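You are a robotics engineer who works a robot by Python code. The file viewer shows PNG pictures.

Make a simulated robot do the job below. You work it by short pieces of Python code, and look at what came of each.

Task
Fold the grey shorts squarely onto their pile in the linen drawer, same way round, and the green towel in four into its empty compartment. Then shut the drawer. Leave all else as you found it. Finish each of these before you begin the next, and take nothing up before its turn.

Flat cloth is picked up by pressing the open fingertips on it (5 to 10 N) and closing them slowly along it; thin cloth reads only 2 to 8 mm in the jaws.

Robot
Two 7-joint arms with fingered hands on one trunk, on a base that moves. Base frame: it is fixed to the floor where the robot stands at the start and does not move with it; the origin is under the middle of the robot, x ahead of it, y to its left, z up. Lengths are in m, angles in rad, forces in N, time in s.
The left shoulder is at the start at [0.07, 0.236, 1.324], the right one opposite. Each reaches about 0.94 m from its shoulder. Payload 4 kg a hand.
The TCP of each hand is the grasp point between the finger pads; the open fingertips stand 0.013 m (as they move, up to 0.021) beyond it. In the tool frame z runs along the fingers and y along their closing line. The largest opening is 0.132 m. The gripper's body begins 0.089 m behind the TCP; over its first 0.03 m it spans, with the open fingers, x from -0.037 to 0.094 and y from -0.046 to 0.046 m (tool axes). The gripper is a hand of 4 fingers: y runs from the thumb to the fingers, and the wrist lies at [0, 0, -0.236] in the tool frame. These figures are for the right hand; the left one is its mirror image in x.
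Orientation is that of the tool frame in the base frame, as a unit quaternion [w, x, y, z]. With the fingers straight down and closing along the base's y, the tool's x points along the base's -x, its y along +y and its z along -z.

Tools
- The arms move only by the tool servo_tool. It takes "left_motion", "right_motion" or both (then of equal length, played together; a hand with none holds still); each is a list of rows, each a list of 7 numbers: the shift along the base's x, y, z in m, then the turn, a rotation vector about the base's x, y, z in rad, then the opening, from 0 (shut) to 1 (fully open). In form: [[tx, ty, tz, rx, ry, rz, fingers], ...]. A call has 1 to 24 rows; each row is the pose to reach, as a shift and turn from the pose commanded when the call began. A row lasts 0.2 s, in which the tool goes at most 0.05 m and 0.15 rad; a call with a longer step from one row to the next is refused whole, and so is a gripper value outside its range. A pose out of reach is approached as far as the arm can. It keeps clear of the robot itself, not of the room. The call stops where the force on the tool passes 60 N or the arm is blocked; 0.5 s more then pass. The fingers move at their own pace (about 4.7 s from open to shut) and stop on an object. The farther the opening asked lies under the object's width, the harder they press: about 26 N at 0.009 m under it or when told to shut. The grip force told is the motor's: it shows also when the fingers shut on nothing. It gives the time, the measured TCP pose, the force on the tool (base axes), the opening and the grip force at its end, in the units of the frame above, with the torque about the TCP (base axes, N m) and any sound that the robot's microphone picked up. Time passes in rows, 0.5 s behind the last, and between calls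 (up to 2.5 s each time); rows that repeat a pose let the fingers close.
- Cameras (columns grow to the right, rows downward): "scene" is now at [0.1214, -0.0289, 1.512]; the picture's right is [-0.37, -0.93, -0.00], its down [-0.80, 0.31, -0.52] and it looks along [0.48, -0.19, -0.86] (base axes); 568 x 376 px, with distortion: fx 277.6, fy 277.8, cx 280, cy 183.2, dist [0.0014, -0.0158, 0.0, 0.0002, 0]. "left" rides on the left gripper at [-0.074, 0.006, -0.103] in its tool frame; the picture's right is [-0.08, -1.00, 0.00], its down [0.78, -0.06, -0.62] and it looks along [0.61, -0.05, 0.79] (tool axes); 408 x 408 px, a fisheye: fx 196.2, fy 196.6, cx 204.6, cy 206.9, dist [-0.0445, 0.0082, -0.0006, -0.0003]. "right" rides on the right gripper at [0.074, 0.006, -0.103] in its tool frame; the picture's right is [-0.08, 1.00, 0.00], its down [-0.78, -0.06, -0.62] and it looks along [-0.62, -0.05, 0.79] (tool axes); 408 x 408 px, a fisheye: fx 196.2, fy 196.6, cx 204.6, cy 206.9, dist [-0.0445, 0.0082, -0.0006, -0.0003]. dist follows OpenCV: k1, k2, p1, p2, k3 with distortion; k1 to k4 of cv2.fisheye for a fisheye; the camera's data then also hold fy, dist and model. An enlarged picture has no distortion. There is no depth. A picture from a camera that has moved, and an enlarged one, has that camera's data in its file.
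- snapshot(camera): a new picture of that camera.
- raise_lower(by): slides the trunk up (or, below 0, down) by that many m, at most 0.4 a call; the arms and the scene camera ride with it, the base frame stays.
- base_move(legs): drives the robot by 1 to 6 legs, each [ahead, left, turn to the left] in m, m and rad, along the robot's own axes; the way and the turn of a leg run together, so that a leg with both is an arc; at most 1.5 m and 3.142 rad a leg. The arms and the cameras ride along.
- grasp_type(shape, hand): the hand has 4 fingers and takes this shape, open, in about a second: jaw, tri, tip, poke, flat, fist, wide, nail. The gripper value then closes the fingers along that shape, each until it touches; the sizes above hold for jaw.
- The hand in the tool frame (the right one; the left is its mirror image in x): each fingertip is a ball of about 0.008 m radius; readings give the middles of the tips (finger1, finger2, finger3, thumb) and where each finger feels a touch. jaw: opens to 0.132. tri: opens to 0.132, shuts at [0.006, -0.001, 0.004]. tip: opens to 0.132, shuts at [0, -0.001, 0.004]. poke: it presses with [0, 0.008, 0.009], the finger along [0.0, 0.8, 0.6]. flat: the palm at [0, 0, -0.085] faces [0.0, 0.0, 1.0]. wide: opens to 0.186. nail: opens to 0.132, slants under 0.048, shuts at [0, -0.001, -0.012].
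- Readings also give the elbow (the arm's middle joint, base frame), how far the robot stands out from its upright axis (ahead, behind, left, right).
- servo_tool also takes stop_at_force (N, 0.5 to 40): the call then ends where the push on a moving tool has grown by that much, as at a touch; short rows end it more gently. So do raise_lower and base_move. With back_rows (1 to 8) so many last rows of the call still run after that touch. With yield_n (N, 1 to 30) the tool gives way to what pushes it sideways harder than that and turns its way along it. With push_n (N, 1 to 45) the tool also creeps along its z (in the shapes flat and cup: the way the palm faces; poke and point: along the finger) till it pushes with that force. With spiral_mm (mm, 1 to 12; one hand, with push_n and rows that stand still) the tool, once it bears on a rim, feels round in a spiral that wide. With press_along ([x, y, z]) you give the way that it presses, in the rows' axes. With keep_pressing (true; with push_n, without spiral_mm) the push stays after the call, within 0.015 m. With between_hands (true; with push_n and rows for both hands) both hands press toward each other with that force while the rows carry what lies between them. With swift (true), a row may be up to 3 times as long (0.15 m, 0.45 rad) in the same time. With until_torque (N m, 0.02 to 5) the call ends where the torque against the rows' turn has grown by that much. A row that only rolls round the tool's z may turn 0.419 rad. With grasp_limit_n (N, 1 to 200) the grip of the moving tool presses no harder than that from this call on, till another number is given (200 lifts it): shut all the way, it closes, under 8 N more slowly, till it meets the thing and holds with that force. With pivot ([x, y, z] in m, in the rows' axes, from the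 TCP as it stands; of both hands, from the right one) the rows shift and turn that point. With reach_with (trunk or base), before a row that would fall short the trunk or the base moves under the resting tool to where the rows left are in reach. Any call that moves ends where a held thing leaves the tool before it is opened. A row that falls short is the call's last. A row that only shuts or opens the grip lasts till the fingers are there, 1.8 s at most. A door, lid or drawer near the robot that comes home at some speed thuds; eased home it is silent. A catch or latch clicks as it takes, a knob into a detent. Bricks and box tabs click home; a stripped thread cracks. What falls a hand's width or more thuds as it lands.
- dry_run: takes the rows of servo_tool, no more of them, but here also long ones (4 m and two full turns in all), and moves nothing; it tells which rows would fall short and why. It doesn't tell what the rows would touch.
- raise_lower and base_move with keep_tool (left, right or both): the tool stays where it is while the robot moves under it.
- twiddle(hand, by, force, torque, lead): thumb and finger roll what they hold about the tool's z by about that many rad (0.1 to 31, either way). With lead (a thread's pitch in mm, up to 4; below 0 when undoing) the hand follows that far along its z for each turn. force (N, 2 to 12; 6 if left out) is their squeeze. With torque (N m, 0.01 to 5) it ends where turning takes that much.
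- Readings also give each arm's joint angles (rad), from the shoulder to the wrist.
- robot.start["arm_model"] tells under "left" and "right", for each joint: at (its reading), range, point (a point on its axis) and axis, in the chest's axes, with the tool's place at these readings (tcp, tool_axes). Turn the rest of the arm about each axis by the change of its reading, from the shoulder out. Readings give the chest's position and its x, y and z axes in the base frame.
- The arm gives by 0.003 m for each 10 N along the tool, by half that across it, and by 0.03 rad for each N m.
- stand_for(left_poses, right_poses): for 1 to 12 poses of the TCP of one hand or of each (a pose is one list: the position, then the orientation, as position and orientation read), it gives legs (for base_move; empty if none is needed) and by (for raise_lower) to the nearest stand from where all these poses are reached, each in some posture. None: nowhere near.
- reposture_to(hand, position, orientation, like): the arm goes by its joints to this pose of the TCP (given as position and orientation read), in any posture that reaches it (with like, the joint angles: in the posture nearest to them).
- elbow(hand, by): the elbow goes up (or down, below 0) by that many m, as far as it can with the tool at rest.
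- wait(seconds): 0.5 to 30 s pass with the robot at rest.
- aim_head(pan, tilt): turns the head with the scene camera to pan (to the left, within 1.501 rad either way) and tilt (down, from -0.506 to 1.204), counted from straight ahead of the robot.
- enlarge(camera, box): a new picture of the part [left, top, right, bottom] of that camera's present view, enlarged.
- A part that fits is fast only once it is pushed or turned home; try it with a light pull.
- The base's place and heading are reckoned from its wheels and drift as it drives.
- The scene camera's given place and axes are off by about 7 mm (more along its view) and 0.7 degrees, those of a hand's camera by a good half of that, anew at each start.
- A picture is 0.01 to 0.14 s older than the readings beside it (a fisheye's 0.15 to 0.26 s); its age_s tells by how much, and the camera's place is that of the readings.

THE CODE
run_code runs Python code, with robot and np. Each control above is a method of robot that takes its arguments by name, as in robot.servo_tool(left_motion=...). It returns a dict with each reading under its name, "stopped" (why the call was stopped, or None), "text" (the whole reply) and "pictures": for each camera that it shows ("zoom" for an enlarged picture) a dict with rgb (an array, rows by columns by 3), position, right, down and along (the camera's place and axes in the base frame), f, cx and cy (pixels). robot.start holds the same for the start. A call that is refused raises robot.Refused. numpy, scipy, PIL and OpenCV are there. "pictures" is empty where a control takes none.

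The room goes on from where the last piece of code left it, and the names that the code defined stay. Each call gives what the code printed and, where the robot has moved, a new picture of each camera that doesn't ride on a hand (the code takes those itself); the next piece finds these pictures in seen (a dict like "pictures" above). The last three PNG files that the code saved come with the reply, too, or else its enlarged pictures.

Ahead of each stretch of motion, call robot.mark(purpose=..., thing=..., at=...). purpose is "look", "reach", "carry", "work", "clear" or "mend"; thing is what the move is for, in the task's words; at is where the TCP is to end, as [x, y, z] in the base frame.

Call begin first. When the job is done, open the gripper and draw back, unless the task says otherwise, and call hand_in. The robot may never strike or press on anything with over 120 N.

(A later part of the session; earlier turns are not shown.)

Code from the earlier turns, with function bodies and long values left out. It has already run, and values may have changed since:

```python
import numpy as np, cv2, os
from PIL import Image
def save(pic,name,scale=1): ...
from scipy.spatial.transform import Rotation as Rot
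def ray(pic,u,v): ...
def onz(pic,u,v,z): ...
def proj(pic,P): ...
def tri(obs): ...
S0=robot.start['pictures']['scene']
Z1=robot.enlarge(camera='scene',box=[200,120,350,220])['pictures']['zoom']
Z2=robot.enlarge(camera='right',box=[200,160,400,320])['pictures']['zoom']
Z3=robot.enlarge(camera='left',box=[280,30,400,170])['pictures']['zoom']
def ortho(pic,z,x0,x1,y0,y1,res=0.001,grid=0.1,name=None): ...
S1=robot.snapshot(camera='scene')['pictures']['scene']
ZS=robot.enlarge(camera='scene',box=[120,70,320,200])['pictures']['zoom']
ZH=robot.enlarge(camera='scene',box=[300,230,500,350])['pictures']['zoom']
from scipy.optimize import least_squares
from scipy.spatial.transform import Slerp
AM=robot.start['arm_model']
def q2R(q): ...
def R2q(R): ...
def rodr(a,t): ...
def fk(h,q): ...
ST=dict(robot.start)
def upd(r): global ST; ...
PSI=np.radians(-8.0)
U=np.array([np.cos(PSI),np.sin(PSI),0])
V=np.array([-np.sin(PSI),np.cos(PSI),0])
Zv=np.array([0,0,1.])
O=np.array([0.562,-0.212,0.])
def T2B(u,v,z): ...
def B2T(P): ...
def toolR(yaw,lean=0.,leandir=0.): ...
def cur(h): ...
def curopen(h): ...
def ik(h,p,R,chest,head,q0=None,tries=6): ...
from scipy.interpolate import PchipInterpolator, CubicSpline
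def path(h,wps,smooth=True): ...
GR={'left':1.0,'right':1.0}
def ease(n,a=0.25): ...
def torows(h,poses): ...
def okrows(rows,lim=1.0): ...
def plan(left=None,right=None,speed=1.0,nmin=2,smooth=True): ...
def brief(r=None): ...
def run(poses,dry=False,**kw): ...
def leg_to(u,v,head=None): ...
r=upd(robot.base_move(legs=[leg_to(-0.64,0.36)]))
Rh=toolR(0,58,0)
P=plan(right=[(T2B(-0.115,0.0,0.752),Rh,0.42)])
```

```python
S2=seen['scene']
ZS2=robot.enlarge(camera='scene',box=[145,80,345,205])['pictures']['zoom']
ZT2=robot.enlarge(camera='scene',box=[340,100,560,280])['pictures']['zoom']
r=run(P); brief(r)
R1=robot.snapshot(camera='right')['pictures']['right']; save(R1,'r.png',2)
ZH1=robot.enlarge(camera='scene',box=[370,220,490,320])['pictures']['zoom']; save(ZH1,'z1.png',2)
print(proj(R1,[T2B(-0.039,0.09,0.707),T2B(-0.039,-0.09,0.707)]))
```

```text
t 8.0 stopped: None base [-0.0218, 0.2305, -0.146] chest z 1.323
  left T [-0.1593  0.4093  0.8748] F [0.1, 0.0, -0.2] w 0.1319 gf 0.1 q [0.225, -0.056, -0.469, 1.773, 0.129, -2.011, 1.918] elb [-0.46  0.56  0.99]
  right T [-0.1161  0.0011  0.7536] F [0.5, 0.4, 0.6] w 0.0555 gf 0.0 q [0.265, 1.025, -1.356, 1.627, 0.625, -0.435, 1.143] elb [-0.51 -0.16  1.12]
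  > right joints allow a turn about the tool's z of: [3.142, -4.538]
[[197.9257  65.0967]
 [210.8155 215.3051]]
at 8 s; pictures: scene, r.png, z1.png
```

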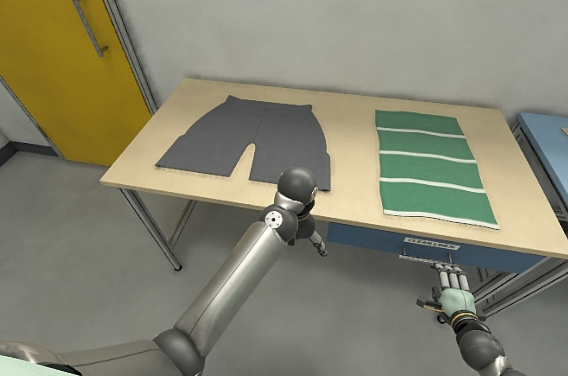

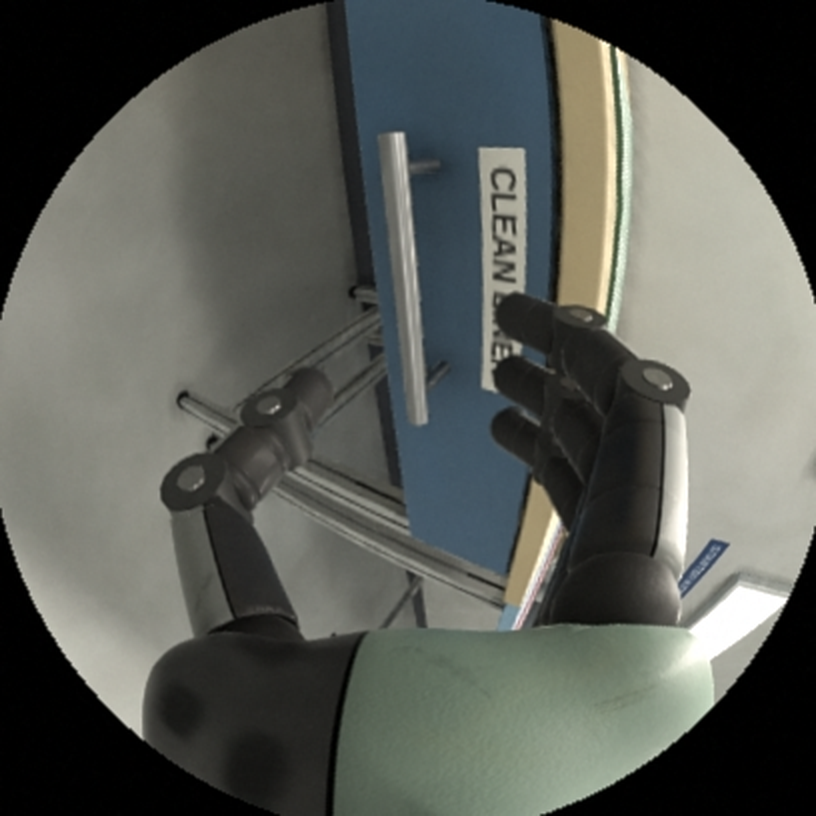

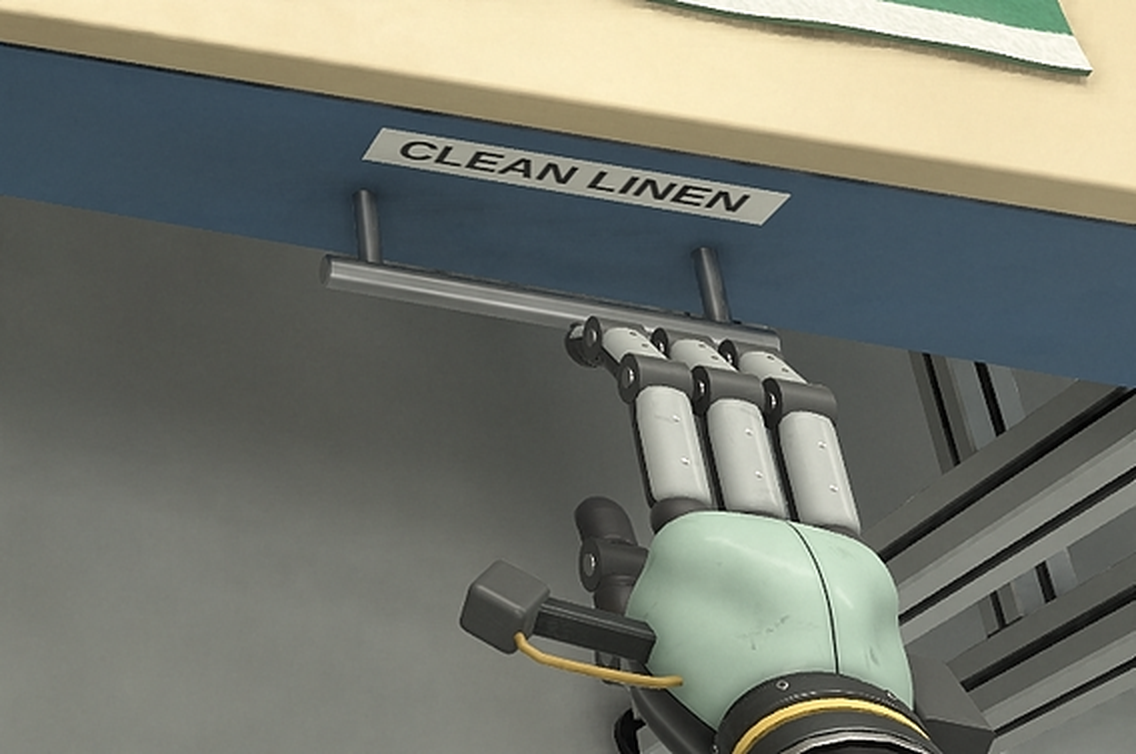

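```python
for nm,a,b in [('barL',(327,272),(392,133)),('barR',(778,340),(418,423)),('postL',(363,194),(438,166)),('postR',(704,252),(445,366)),('labTL',(383,128),(525,148)),('labBL',(362,160),(479,148))]:
    Pp,res=tri([(ZH1,a[0]/2,a[1]/2),(R1,b[0]/2,b[1]/2)]); print(nm,B2T(Pp),res)
print(ST['right_fingertips'])
p,R=cur('right'); tips=p+R.apply(ST['right_fingertips']); print(proj(R1,tips)*2, proj(ZH1,tips)*2)
```

```text
barL [-0.0306  0.0866  0.7019] [0.0036, 0.0036]
barR [-0.0155 -0.1074  0.6889] [0.0002, 0.0002]
postL [0.0128 0.0668 0.7012] [0.0023, 0.0023]
postR [ 0.0199 -0.0799  0.6932] [0.0023, 0.0023]
labTL [0.0125 0.0773 0.7548] [0.0036, 0.0036]
labBL [0.0121 0.077  0.7284] [0.0032, 0.0032]
[[0.0234, 0.0356, 0.0049], [-0.0002, 0.0357, 0.0047], [-0.0231, 0.0361, 0.0052], [-0.0004, -0.0367, 0.0039]]
[[516.5479 320.6223]
 [512.5174 384.0871]
 [508.2523 433.9892]
 [302.4147 399.5731]] [[569.679  360.2333]
 [636.0565 372.132 ]
 [700.4773 382.0106]
 [585.8238 534.6223]]
at 8 s; pictures: none, as the robot has not moved
```

```python
CAL={'scene':np.zeros(6),'left':np.zeros(6),'right':np.zeros(6)}
# axes of the un-zoomed camera are needed to apply a mount offset
def corr(pic,c,parent=None):
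    par=parent or pic
    A=np.stack([par['right'],par['down'],par['along']],1)
    Rw=Rot.from_rotvec(A@c[:3]); o=dict(pic)
    for k in ('right','down','along'): o[k]=Rw.apply(np.array(pic[k]))
    o['position']=np.array(pic['position'])+A@c[3:]
    return o
for n_,p_ in dict(Z1=Z1,Z2=Z2,Z3=Z3,ZH=ZH,ZH1=ZH1,ZS=ZS,ZS2=ZS2).items(): print(n_,p_['along'],p_['f'],p_['cx'],p_['cy'])
def crop(pic,box,sc,name):
    im=Image.fromarray(pic['rgb']).crop(box); im.resize((im.width*sc,im.height*sc),Image.BICUBIC).save(name)
save(ZS2,'z1.png',2); save(ZT2,'z2.png',2)
save(Z3,'z3.png',2)
```

```text
Z1 [ 0.48   -0.1882 -0.8568] 1046.2 302.8 237.9
Z2 [ 0.6101 -0.0473 -0.7909] 158.9 67.2 67.2
Z3 [-0.6226 -0.0436 -0.7814] 210.0 -42.6 450.2
ZH [ 0.6443  0.1327 -0.7531] 776.0 -55.9 -113.6
ZH1 [ 0.657   0.0399 -0.7528] 1032.8 -277.7 -136.9
ZS [ 0.6443  0.1327 -0.7531] 786.3 454.7 325.1
ZS2 [ 0.6567  0.0399 -0.7531] 787.4 383.6 303.8
at 8 s; pictures: z1.png, z2.png, z3.png
```

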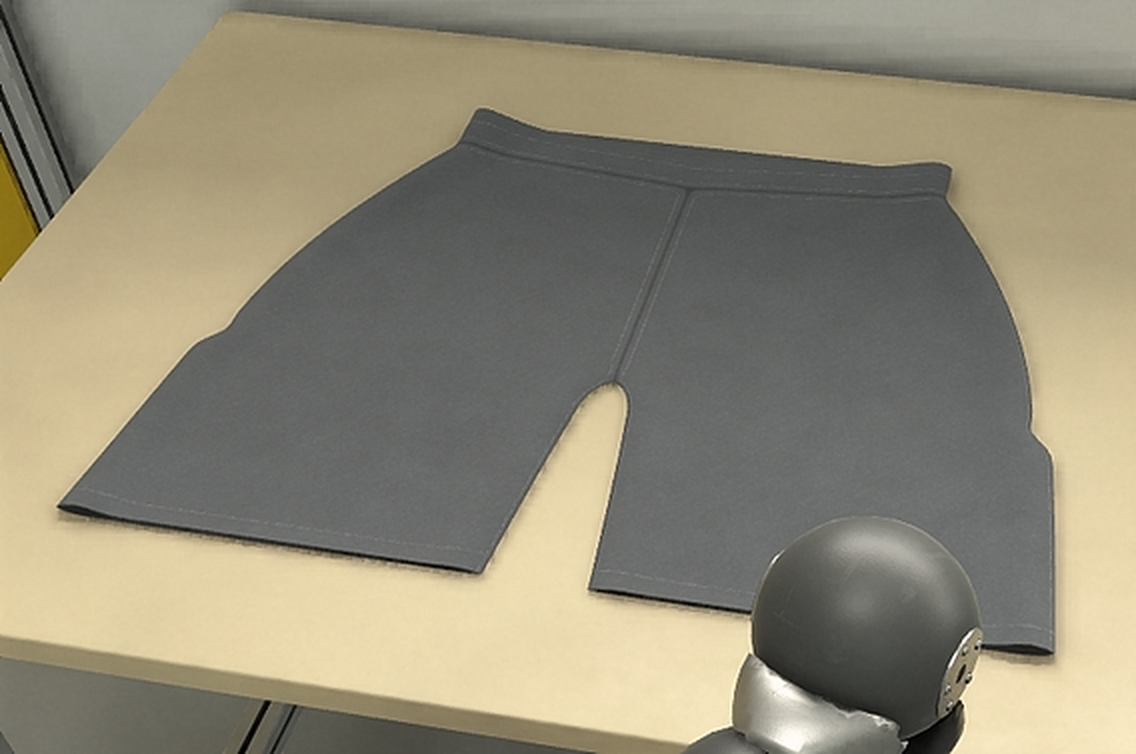

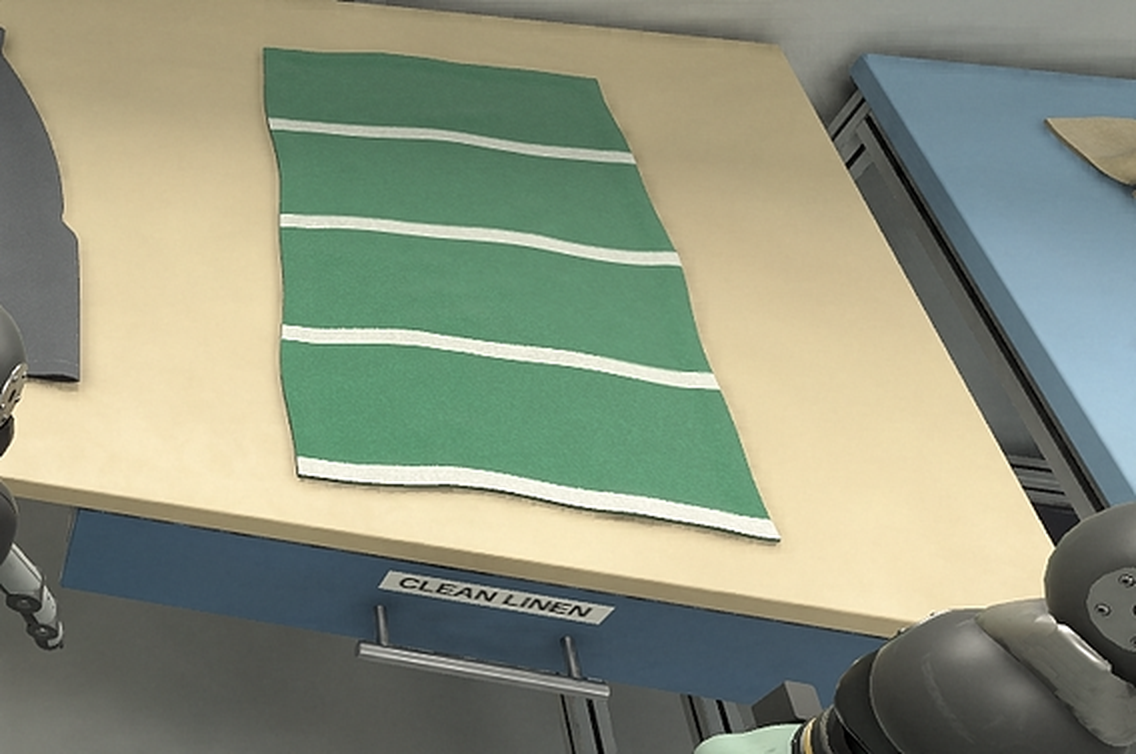

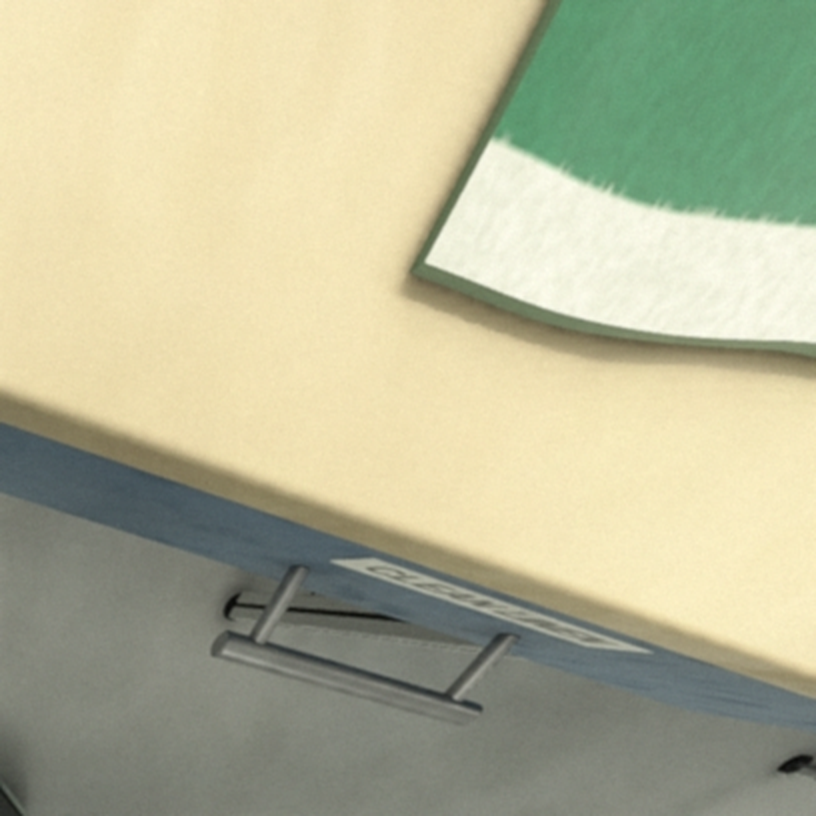

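```python
def tipsof(r,h): return np.array(r[h+'_position'])+q2R(r[h+'_orientation']).apply(r[h+'_fingertips'])
st0=robot.start
OBS=[] # (cam, stand, pic, name or xyz, u, v, sigma_px)
def ob(cam,stand,pic,sc,sig,**pts):
    for k,(u,v) in pts.items(): OBS.append((cam,stand,pic,k,(u+0.5)/sc-0.5,(v+0.5)/sc-0.5,sig))
ob('scene',0,Z1,1,1.5,tNL=(114,169),tNR=(504,85),barL=(226,295),barR=(423,256),postL=(238,255),postR=(390,223),labTL=(222,223),labBL=(224,239),labTR=(404,186),labBR=(402,203))
ob('scene',0,ZH,2,1.2,tNR=(886,160),barL=(283,239),barR=(620,347),postL=(325,187),postR=(584,266),labTL=(330,136),labBL=(319,158),labTR=(639,227),labBR=(623,250))
ob('scene',1,ZH1,2,1.5,tNR=(1091,70),barL=(327,272),barR=(778,340),postL=(363,194),postR=(704,252),labTL=(383,128),labBL=(362,160),labTR=(791,194),labBR=(766,225))
ob('scene',1,ZT2,2,1.2,tNL=(299,474),tNR=(779,538),barL=(359,650),barR=(608,691),labTL=(389,571),labBR=(599,625),tFL=(264,48),tFR=(597,79),tabBR=(779,45))
ob('scene',0,S1,2.5,0.7,tNL=(846,553),tNR=(1144,628),tFL=(906,292),tFR=(1115,329),tabBR=(1246,319))
ob('scene',0,S0,2.5,0.7,tFL=(519,138),tFR=(717,106),tabBR=(815,58),crotch=(188,337),hemRi=(197,447),hemLi=(136,458))
ob('scene',0,ZS,2,1.2,crotch=(628,395),hemRi=(545,592),hemLi=(446,564),hemLo=(80,464),seam=(755,218))
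ob('scene',1,ZS2,2,1.2,crotch=(614,381),hemRi=(590,589),hemLi=(482,571),hemLo=(58,506),seam=(689,190))
ob('left',0,Z3,2,1.2,tNL=(424,264),barL=(220,644),barR=(479,717),postL=(299,571),postR=(510,639),labBL=(331,561),labTL=(366,557),labTR=(654,652),labBR=(601,648))
ob('right',0,Z2,1,1.5,tNL=(287,141),tNR=(78,137),barR=(131,58))
ob('right',1,R1,2,1.0,barL=(392,133),barR=(418,423),postL=(438,166),postR=(445,366),labTL=(525,148),labBL=(479,148),labBR=(482,388))
KN=[] # known points: cam,pic,xyz,u,v,sigma(m)
tr0=tipsof(st0,'right'); tl0=tipsof(st0,'left'); tr1=tipsof(ST,'right')
KN+=[('scene',ZH1,tr1[0],582/2,345/2,0.004),('scene',ZH1,tr1[3],602/2,518/2,0.004),('scene',ZH,tr0[2],795/2,408/2,0.005),('scene',ZH,tr0[0],812/2,517/2,0.005),('scene',ZH,tl0[3],132/2,165/2,0.004),('scene',Z1,tl0[3],103,297,0.004)]
KN+=[('right',R1,tr1[0],518/2,318/2,0.0015),('right',R1,tr1[3],305/2,395/2,0.0015),('right',R1,tr1[2],513/2,432/2,0.0015)]
def BA(nst,extra=None):
    names=sorted({o[3] for o in OBS}); X0=np.array([tri([(o[2],o[4],o[5]) for o in OBS if o[3]==n])[0] for n in names])
    cams=['scene','left','right']
    def unpack(x): return {c:x[6*i:6*i+6] for i,c in enumerate(cams)},np.vstack([np.zeros(3),x[18:18+3*nst].reshape(-1,3)]),dict(zip(names,x[18+3*nst:].reshape(-1,3)))
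    def f(x,show=False):
        C,D,X=unpack(x); res=[]; cache={}
        for cam,s,pic,n,u,v,sig in OBS:
            if id(pic) not in cache: cache[id(pic)]=corr(pic,C[cam])
            P_=X[n]; d=D[s]; P_=P_+np.array([d[0]-d[2]*P_[1],d[1]+d[2]*P_[0],0])
            e=(proj(cache[id(pic)],P_)[0]-[u,v])/sig; res+=list(e)
            if show and np.abs(e).max()>2.5: print('big',cam,s,n,e)
        for cam,pic,P_,u,v,sig in KN:
            o,d=ray(corr(pic,C[cam]),u,v); w=P_-o; e=(w-d*(w@d))/sig; res+=list(e)
            if show: print('known',cam,e*sig)
        for c in cams:
            k=1 if c=='scene' else 0.6
            res+=list(C[c][:3]/(0.008*k))+list(C[c][3:]/(np.array([0.005,0.005,0.008])*k))
        for d in D[1:]: res+=list(d/np.array([0.006,0.006,0.006]))
        res+=[(X['barL'][2]-X['barR'][2])/0.001,(X['postL'][2]-X['barL'][2])/0.001,(X['postR'][2]-X['barR'][2])/0.001]
        zs=[X[k][2] for k in ('tNL','tNR','tFL','tFR')]; res+=list((np.array(zs)-np.mean(zs))/0.002)+[(X['tabBR'][2]-np.mean(zs)+0.004)/0.003]
        res+=[(X[k][2]-np.mean(zs)-0.003)/0.004 for k in ('crotch','hemRi','hemLi','hemLo','seam')]
        if extra: res+=extra(X,D)
        return np.array(res)
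    o=least_squares(f,np.concatenate([np.zeros(18+3*nst),X0.ravel()]),loss='soft_l1',x_scale=0.005)
    f(o.x,True); return unpack(o.x)
C,D,X=BA(1); print(C,D)
for n,P_ in X.items(): d=D[1]; print(n,B2T(P_+np.array([d[0]-d[2]*P_[1],d[1]+d[2]*P_[0],0])))
```

```text
big left 0 barR [-2.6184 -0.3685]
big left 0 labTL [2.9885 0.6435]
big left 0 labBR [-3.4662 -0.0517]
known scene [ 0.0005 -0.0017  0.0011]
known scene [-0.0004 -0.0007  0.0002]
known scene [ 0.0007 -0.0023  0.0014]
known scene [ 0.0006 -0.0029  0.0016]
known scene [ 0.      0.0009 -0.    ]
known scene [-0.002  -0.002  -0.0012]
known right [0.0001 0.0001 0.0002]
known right [ 0.0003 -0.0004  0.0005]
known right [ 0.0002  0.0005 -0.0012]
{'scene': array([-0.0012, -0.003 ,  0.0062,  0.0018,  0.0056,  0.0076]), 'left': array([ 0.0031, -0.0014, -0.0024,  0.0019, -0.0032, -0.0077]), 'right': array([-0.0022,  0.0002,  0.0001, -0.0012,  0.0011, -0.0015])} [[ 0.      0.      0.    ]
 [-0.0002 -0.      0.0017]]
barL [-0.0354  0.0891  0.7011]
barR [-0.0353 -0.0896  0.7013]
crotch [0.2894 0.6412 0.8053]
hemLi [0.1026 0.6755 0.8063]
hemLo [0.1048 0.9584 0.8065]
hemRi [0.1024 0.6064 0.8048]
labBL [0.0048 0.0798 0.7287]
labBR [ 0.0041 -0.0798  0.7297]
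labTL [0.0052 0.0803 0.7533]
labTR [ 0.0054 -0.0798  0.752 ]
postL [0.0031 0.0708 0.7015]
postR [ 0.0027 -0.0683  0.7013]
seam [0.5168 0.6417 0.8064]
tFL [0.6062 0.1691 0.8034]
tFR [ 0.6123 -0.1659  0.8036]
tNL [0.0446 0.158  0.8039]
tNR [ 0.0528 -0.1781  0.8032]
tabBR [ 0.7183 -0.3742  0.7995]
at 8 s; pictures: none, as the robot has not moved
```

```python
CAL=C
def sc(pic): return corr(pic,CAL['scene'])
Rh=toolR(0,67,0); zt=Rh.apply([0,0,1])
G=T2B(-0.0353,0,0.7012)+0.007*zt
P=plan(right=[(G-0.035*zt,Rh,0.32),(G,Rh,0.28)],speed=0.5)
run({'right':P['right']+[(G-0.42*U,Rh,0.0)]},dry=True)
robot.mark(purpose='reach',thing='linen drawer handle',at=list(G))
r=run(P); brief(r)
R2=robot.snapshot(camera='right')['pictures']['right']; save(R2,'r.png',2)
if not r['stopped'] and np.linalg.norm(r['right_wrist_force'])<5:
    r=run({'right':[(G,Rh,0.0)]*2}); brief(r)
    R3=robot.snapshot(camera='right')['pictures']['right']; save(R3,'r2.png',2)
```

```text
7 rows; dry: every row is in reach
right fingertips at the last pose, as now bent (base frame): [[0.139, -0.129, 0.729], [0.136, -0.152, 0.729], [0.133, -0.175, 0.729], [0.107, -0.148, 0.662]]
t 9.7 stopped: None base [-0.0218, 0.2305, -0.146] chest z 1.323
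  left T [-0.1593  0.4092  0.8748] F [0.1, -0.1, -0.1] w 0.1319 gf 0.1 q [0.225, -0.056, -0.469, 1.775, 0.129, -2.011, 1.92] elb [-0.46  0.56  0.99]
  right T [-0.028   0.0003  0.6981] F [0.4, 0.1, 0.5] w 0.0376 gf 0.1 q [0.337, 0.681, -1.304, 1.04, 0.653, -0.143, 1.197] elb [-0.47 -0.07  1.05]
  > right joints allow a turn about the tool's z of: [3.665, -4.887]
t 10.6 stopped: None base [-0.0218, 0.2305, -0.146] chest z 1.323
  left T [-0.1593  0.4093  0.8747] F [0.1, 0.0, -0.3] w 0.1319 gf 0.1 q [0.225, -0.056, -0.469, 1.773, 0.129, -2.011, 1.92] elb [-0.46  0.56  0.99]
  right T [-0.0296 -0.0001  0.6986] F [0.7, 0.3, 0.4] w 0.0194 gf 0.1 q [0.332, 0.681, -1.302, 1.038, 0.661, -0.136, 1.197] elb [-0.47 -0.07  1.05]
  > right joints allow a turn about the tool's z of: [3.665, -4.887]
at 11 s; pictures: scene, r.png, r2.png
```

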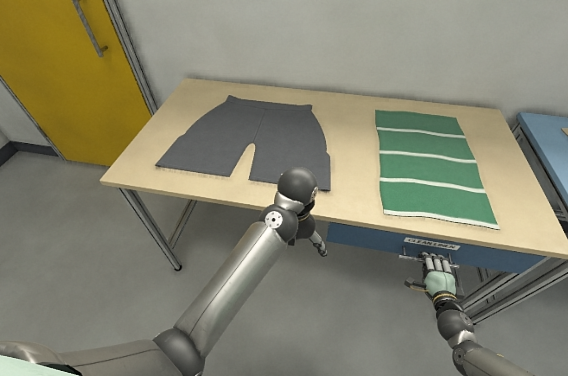

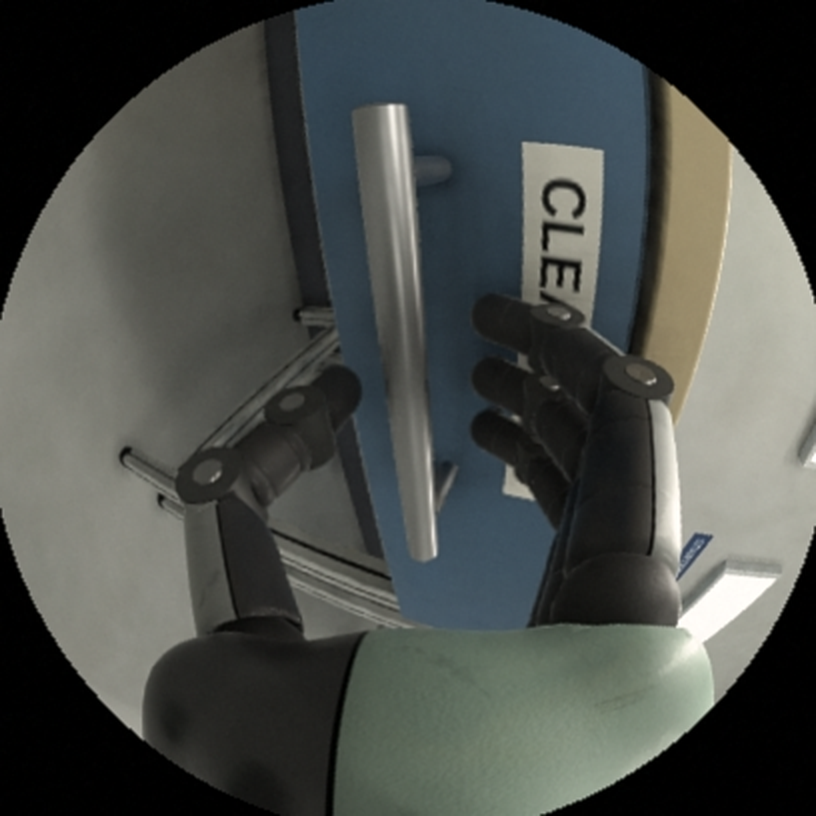

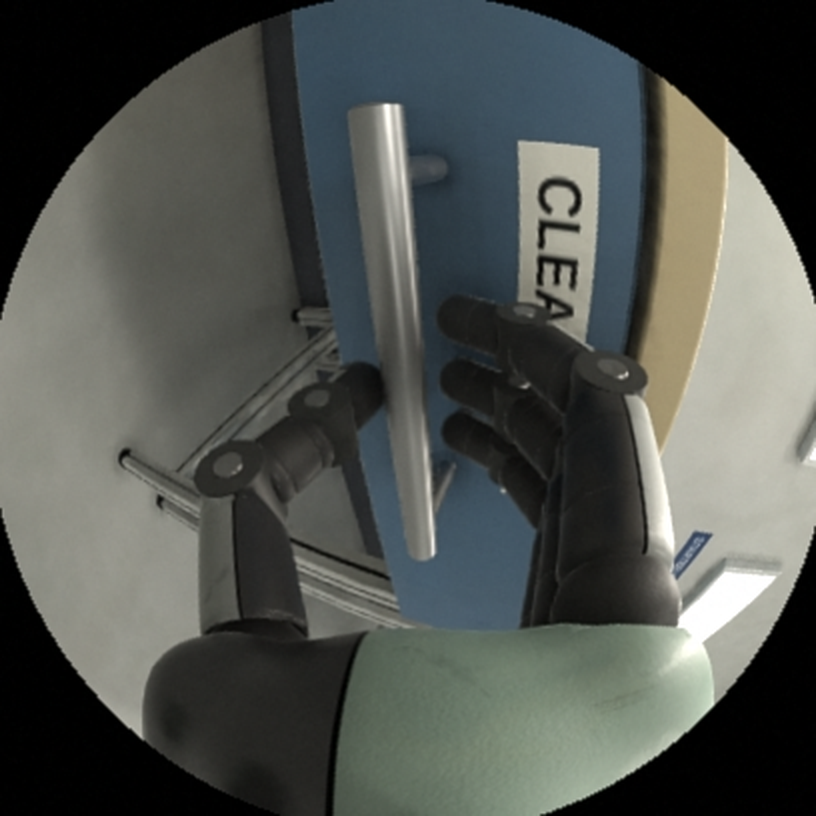

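```python
robot.mark(purpose='work',thing='linen drawer',at=list(G-0.24*U))
r=run({'right':[(G,Rh,0.0)]*2}); brief(r)
P=plan(right=[(G-0.24*U,Rh,0.0)],speed=0.45)
r=run(P,yield_n=6); brief(r)
R4=robot.snapshot(camera='right')['pictures']['right']; save(R4,'r.png',2)
```

```text
t 12.0 stopped: None base [-0.0217, 0.2305, -0.144] chest z 1.3236
  left T [-0.1585  0.409   0.8749] F [0.1, 0.3, 0.0] w 0.1319 gf 0.2 q [0.222, -0.054, -0.469, 1.777, 0.129, -2.011, 1.92] elb [-0.46  0.56  0.99]
  right T [-0.0283  0.0003  0.6939] F [4.3, -0.4, -4.7] w 0.0046 gf 25.7 q [0.349, 0.668, -1.34, 1.016, 0.675, -0.154, 1.215] elb [-0.46 -0.07  1.05]
  > right_touch: [[0.0229, 0.0027, -0.0067], -, [-0.0232, 0.0033, -0.0069], [0.0001, -0.0042, -0.0068]]
  > right joints allow a turn about the tool's z of: [3.665, -4.887]
t 15.4 stopped: None base [-0.0219, 0.2305, -0.146] chest z 1.3237
  left T [-0.159   0.4092  0.8747] F [0.0, 0.0, -0.1] w 0.1319 gf 0.1 q [0.223, -0.056, -0.468, 1.772, 0.129, -2.009, 1.918] elb [-0.46  0.56  0.99]
  right T [-0.2679  0.0005  0.6954] F [4.4, -0.1, -2.9] w 0.0019 gf 25.4 q [-0.11, 0.829, -1.365, 1.347, 1.141, -0.08, 1.054] elb [-0.59 -0.11  1.07]
  > right_touch: [[0.0227, 0.0018, -0.0081], -, [-0.0228, 0.0026, -0.0082], -]
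  > right joints allow a turn about the tool's z of: [3.142, -4.189]
at 15 s; pictures: scene, r.png
```

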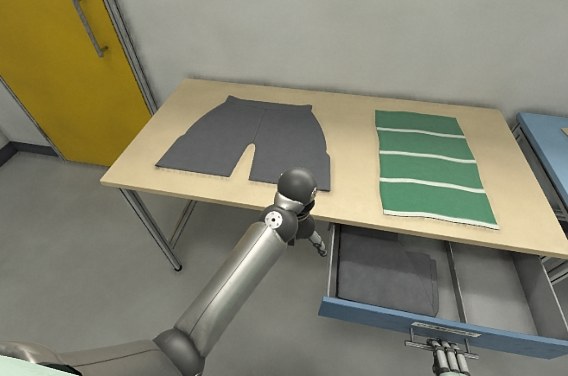

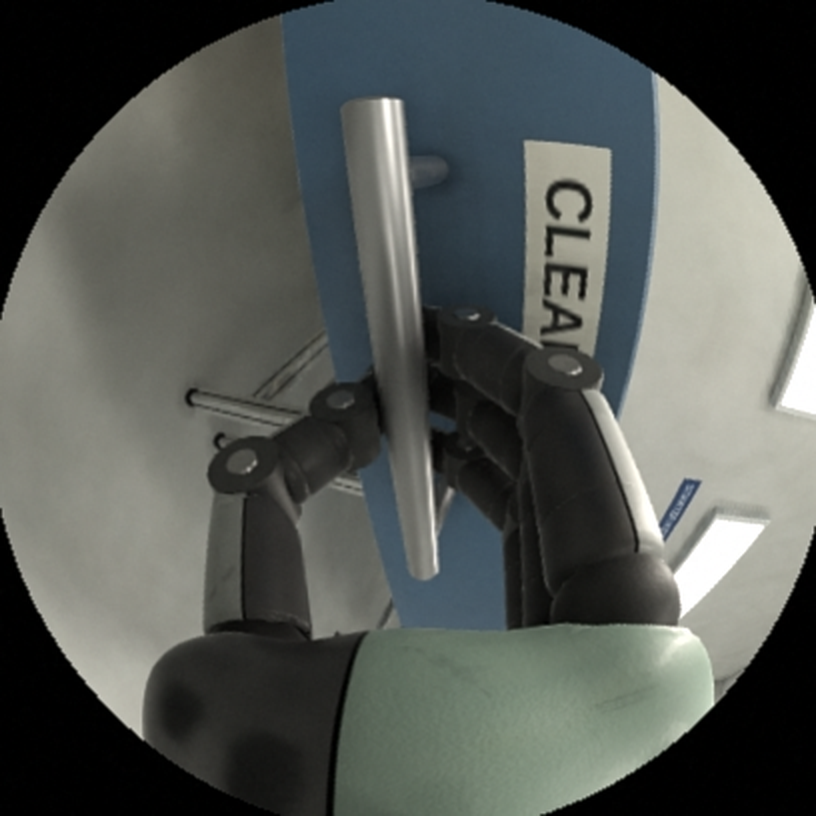

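```python
ZD=robot.enlarge(camera='scene',box=[315,200,465,340])['pictures']['zoom']; save(ZD,'z1.png',2)
ZD2=robot.enlarge(camera='scene',box=[310,200,568,372])['pictures']['zoom']; save(ZD2,'z2.png',2)
print(ZD['rgb'].shape)
```

```text
(377, 568, 3)
at 15 s; pictures: z1.png, z2.png
```

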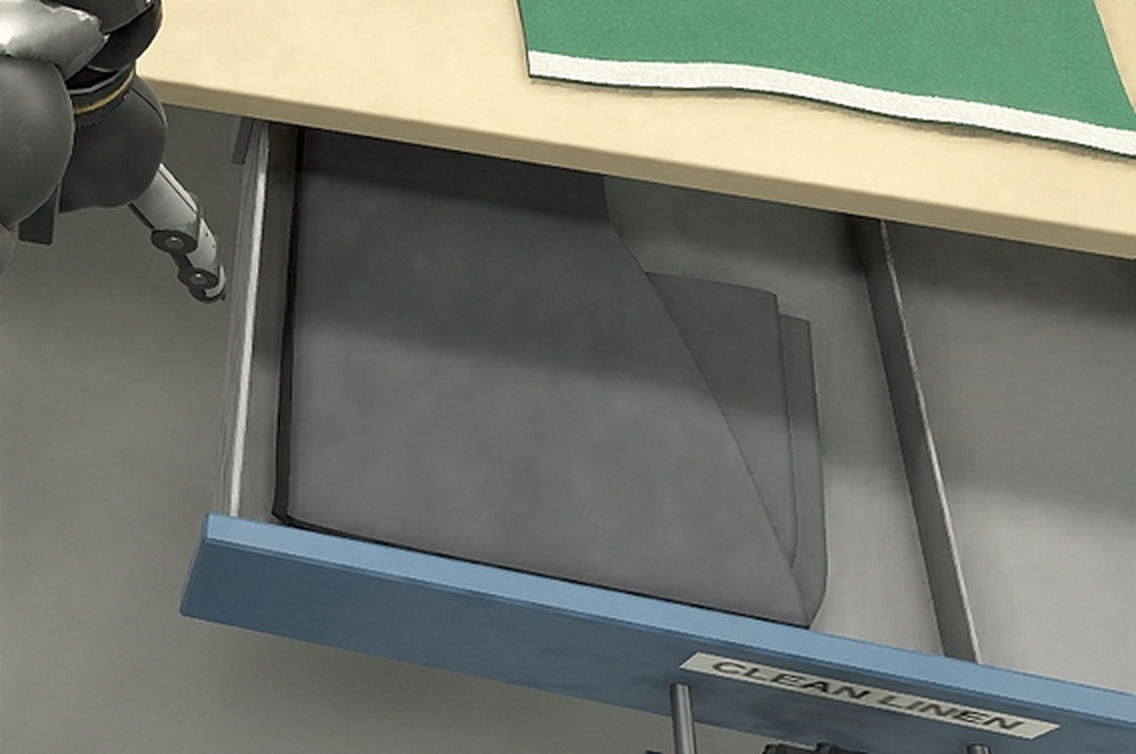

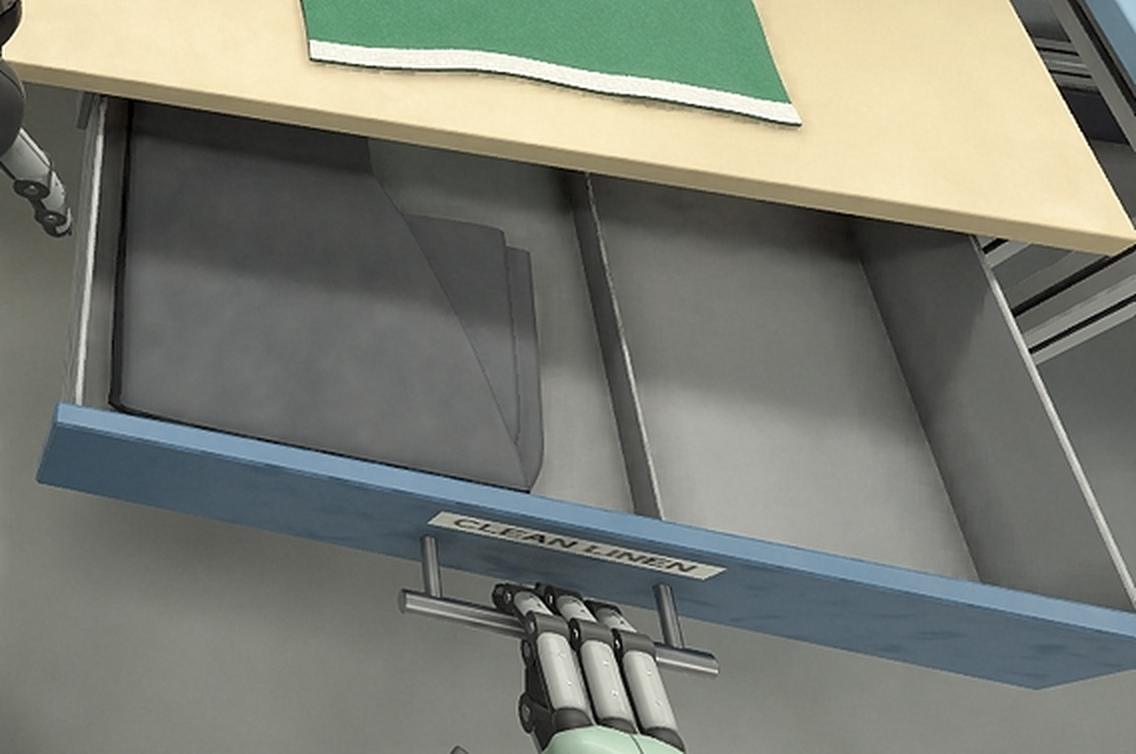

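```python
p,R=cur('right')
robot.mark(purpose='work',thing='linen drawer',at=list(p-0.2*U))
P={'right':[(p-0.2*U*(i+1)/20,R,0.0) for i in range(20)]}
run(P,dry=True)
r=run(P,stop_at_force=9); brief(r)
```

```text
20 rows; dry: every row is in reach
right fingertips at the last pose, as now bent (base frame): [[0.101, -0.124, 0.696], [0.102, -0.147, 0.701], [0.095, -0.17, 0.696], [0.095, -0.146, 0.691]]
t 23.7 stopped: stopped in row 20 (right hand): the force on the tool changed by as much as was asked; the commanded pose now lies on the row's line, as far along as the tool got base [-0.0219, 0.2305, -0.146] chest z 1.3248
  left T [-0.1592  0.409   0.8743] F [-0.2, 0.4, -0.3] w 0.1319 gf 0.0 q [0.223, -0.056, -0.468, 1.766, 0.129, -2.004, 1.916] elb [-0.46  0.56  0.99]
  right T [-0.4477  0.0007  0.6954] F [6.4, 1.1, -3.1] w 0.0008 gf 26.6 q [-0.63, 0.689, -0.977, 1.292, 1.213, 0.312, 0.977] elb [-0.72 -0.08  1.08]
  > right_touch: [[0.0226, 0.0025, -0.0089], -, [-0.0226, 0.0019, -0.0094], -]
  > right joints allow a turn about the tool's z of: [3.316, -4.014]
  > stopped in row 20 (right hand): the force on the tool changed by as much as was asked; the commanded pose now lies on the row's line, as far along as the tool got
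at 24 s; pictures: scene
```

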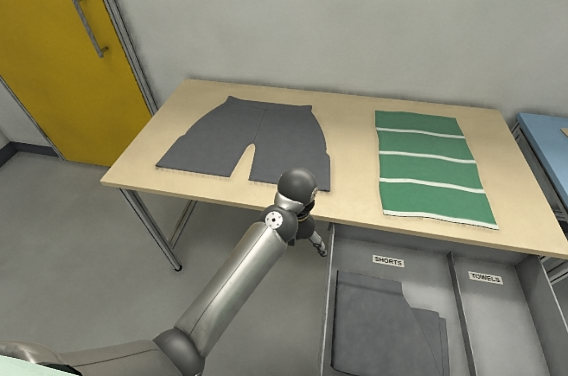

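```python
robot.mark(purpose='look',thing='pile of shorts in the linen drawer',at=ST['right_position'])
r=upd(robot.aim_head(pan=-0.6,tilt=1.12))
S3=robot.snapshot(camera='scene')['pictures']['scene']; save(S3,'s.png',2.5)
def orthoT(pic,z,u0,u1,v0,v1,res=0.001,grid=0.05,name=None,gain=1.0):
    us=np.arange(u1,u0,-res); vs=np.arange(v1,v0,-res)
    Uu,Vv=np.meshgrid(us,vs,indexing='ij')
    Pw=O+Uu.ravel()[:,None]*U+Vv.ravel()[:,None]*V+z*Zv
    uv=proj(pic,Pw).astype(np.float32)
    im=cv2.remap(pic['rgb'],uv[:,0].reshape(Uu.shape),uv[:,1].reshape(Uu.shape),cv2.INTER_CUBIC)
    im=np.ascontiguousarray(np.clip(im.astype(float)*gain,0,255).astype(np.uint8))
    if grid:
        ov=im.copy()
        for g in np.arange(np.ceil(u0/grid)*grid,u1,grid):
            k=int(round((u1-g)/res)); cv2.line(ov,(0,k),(im.shape[1],k),(255,0,0),1)
            for I in (im,ov): cv2.putText(I,'%.2f'%g,(2,k-2),0,0.42,(255,0,0),1)
        for g in np.arange(np.ceil(v0/grid)*grid,v1,grid):
            k=int(round((v1-g)/res)); cv2.line(ov,(k,0),(k,im.shape[0]),(255,0,0),1)
            for I in (im,ov): cv2.putText(I,'%.2f'%g,(k+2,12),0,0.42,(255,0,0),1)
        im=cv2.addWeighted(ov,0.22,im,0.78,0)
    if name: Image.fromarray(im).save(name)
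    return im
def zoomT(u0,u1,v0,v1,z,cam='scene',base=None):
    base=base or robot.snapshot(camera=cam)['pictures'][cam]
    uv=proj(corr(base,CAL[cam]),[T2B(a,b,z) for a in (u0,u1) for b in (v0,v1)])
    H,W=base['rgb'].shape[:2]
    box=[int(max(0,uv[:,0].min())),int(max(0,uv[:,1].min())),int(min(W,uv[:,0].max()+1)),int(min(H,uv[:,1].max()+1))]
    return corr(robot.enlarge(camera=cam,box=box)['pictures']['zoom'],CAL[cam])
ZP=zoomT(-0.42,0.0,-0.08,0.32,0.69,base=S3); save(ZP,'z1.png',2.4)
orthoT(sc(S3),0.67,-0.5,0.15,-0.4,0.4,res=0.0008,name='o.png',gain=1.3);
```

```text
at 25 s; pictures: scene, s.png, z1.png, o.png
```

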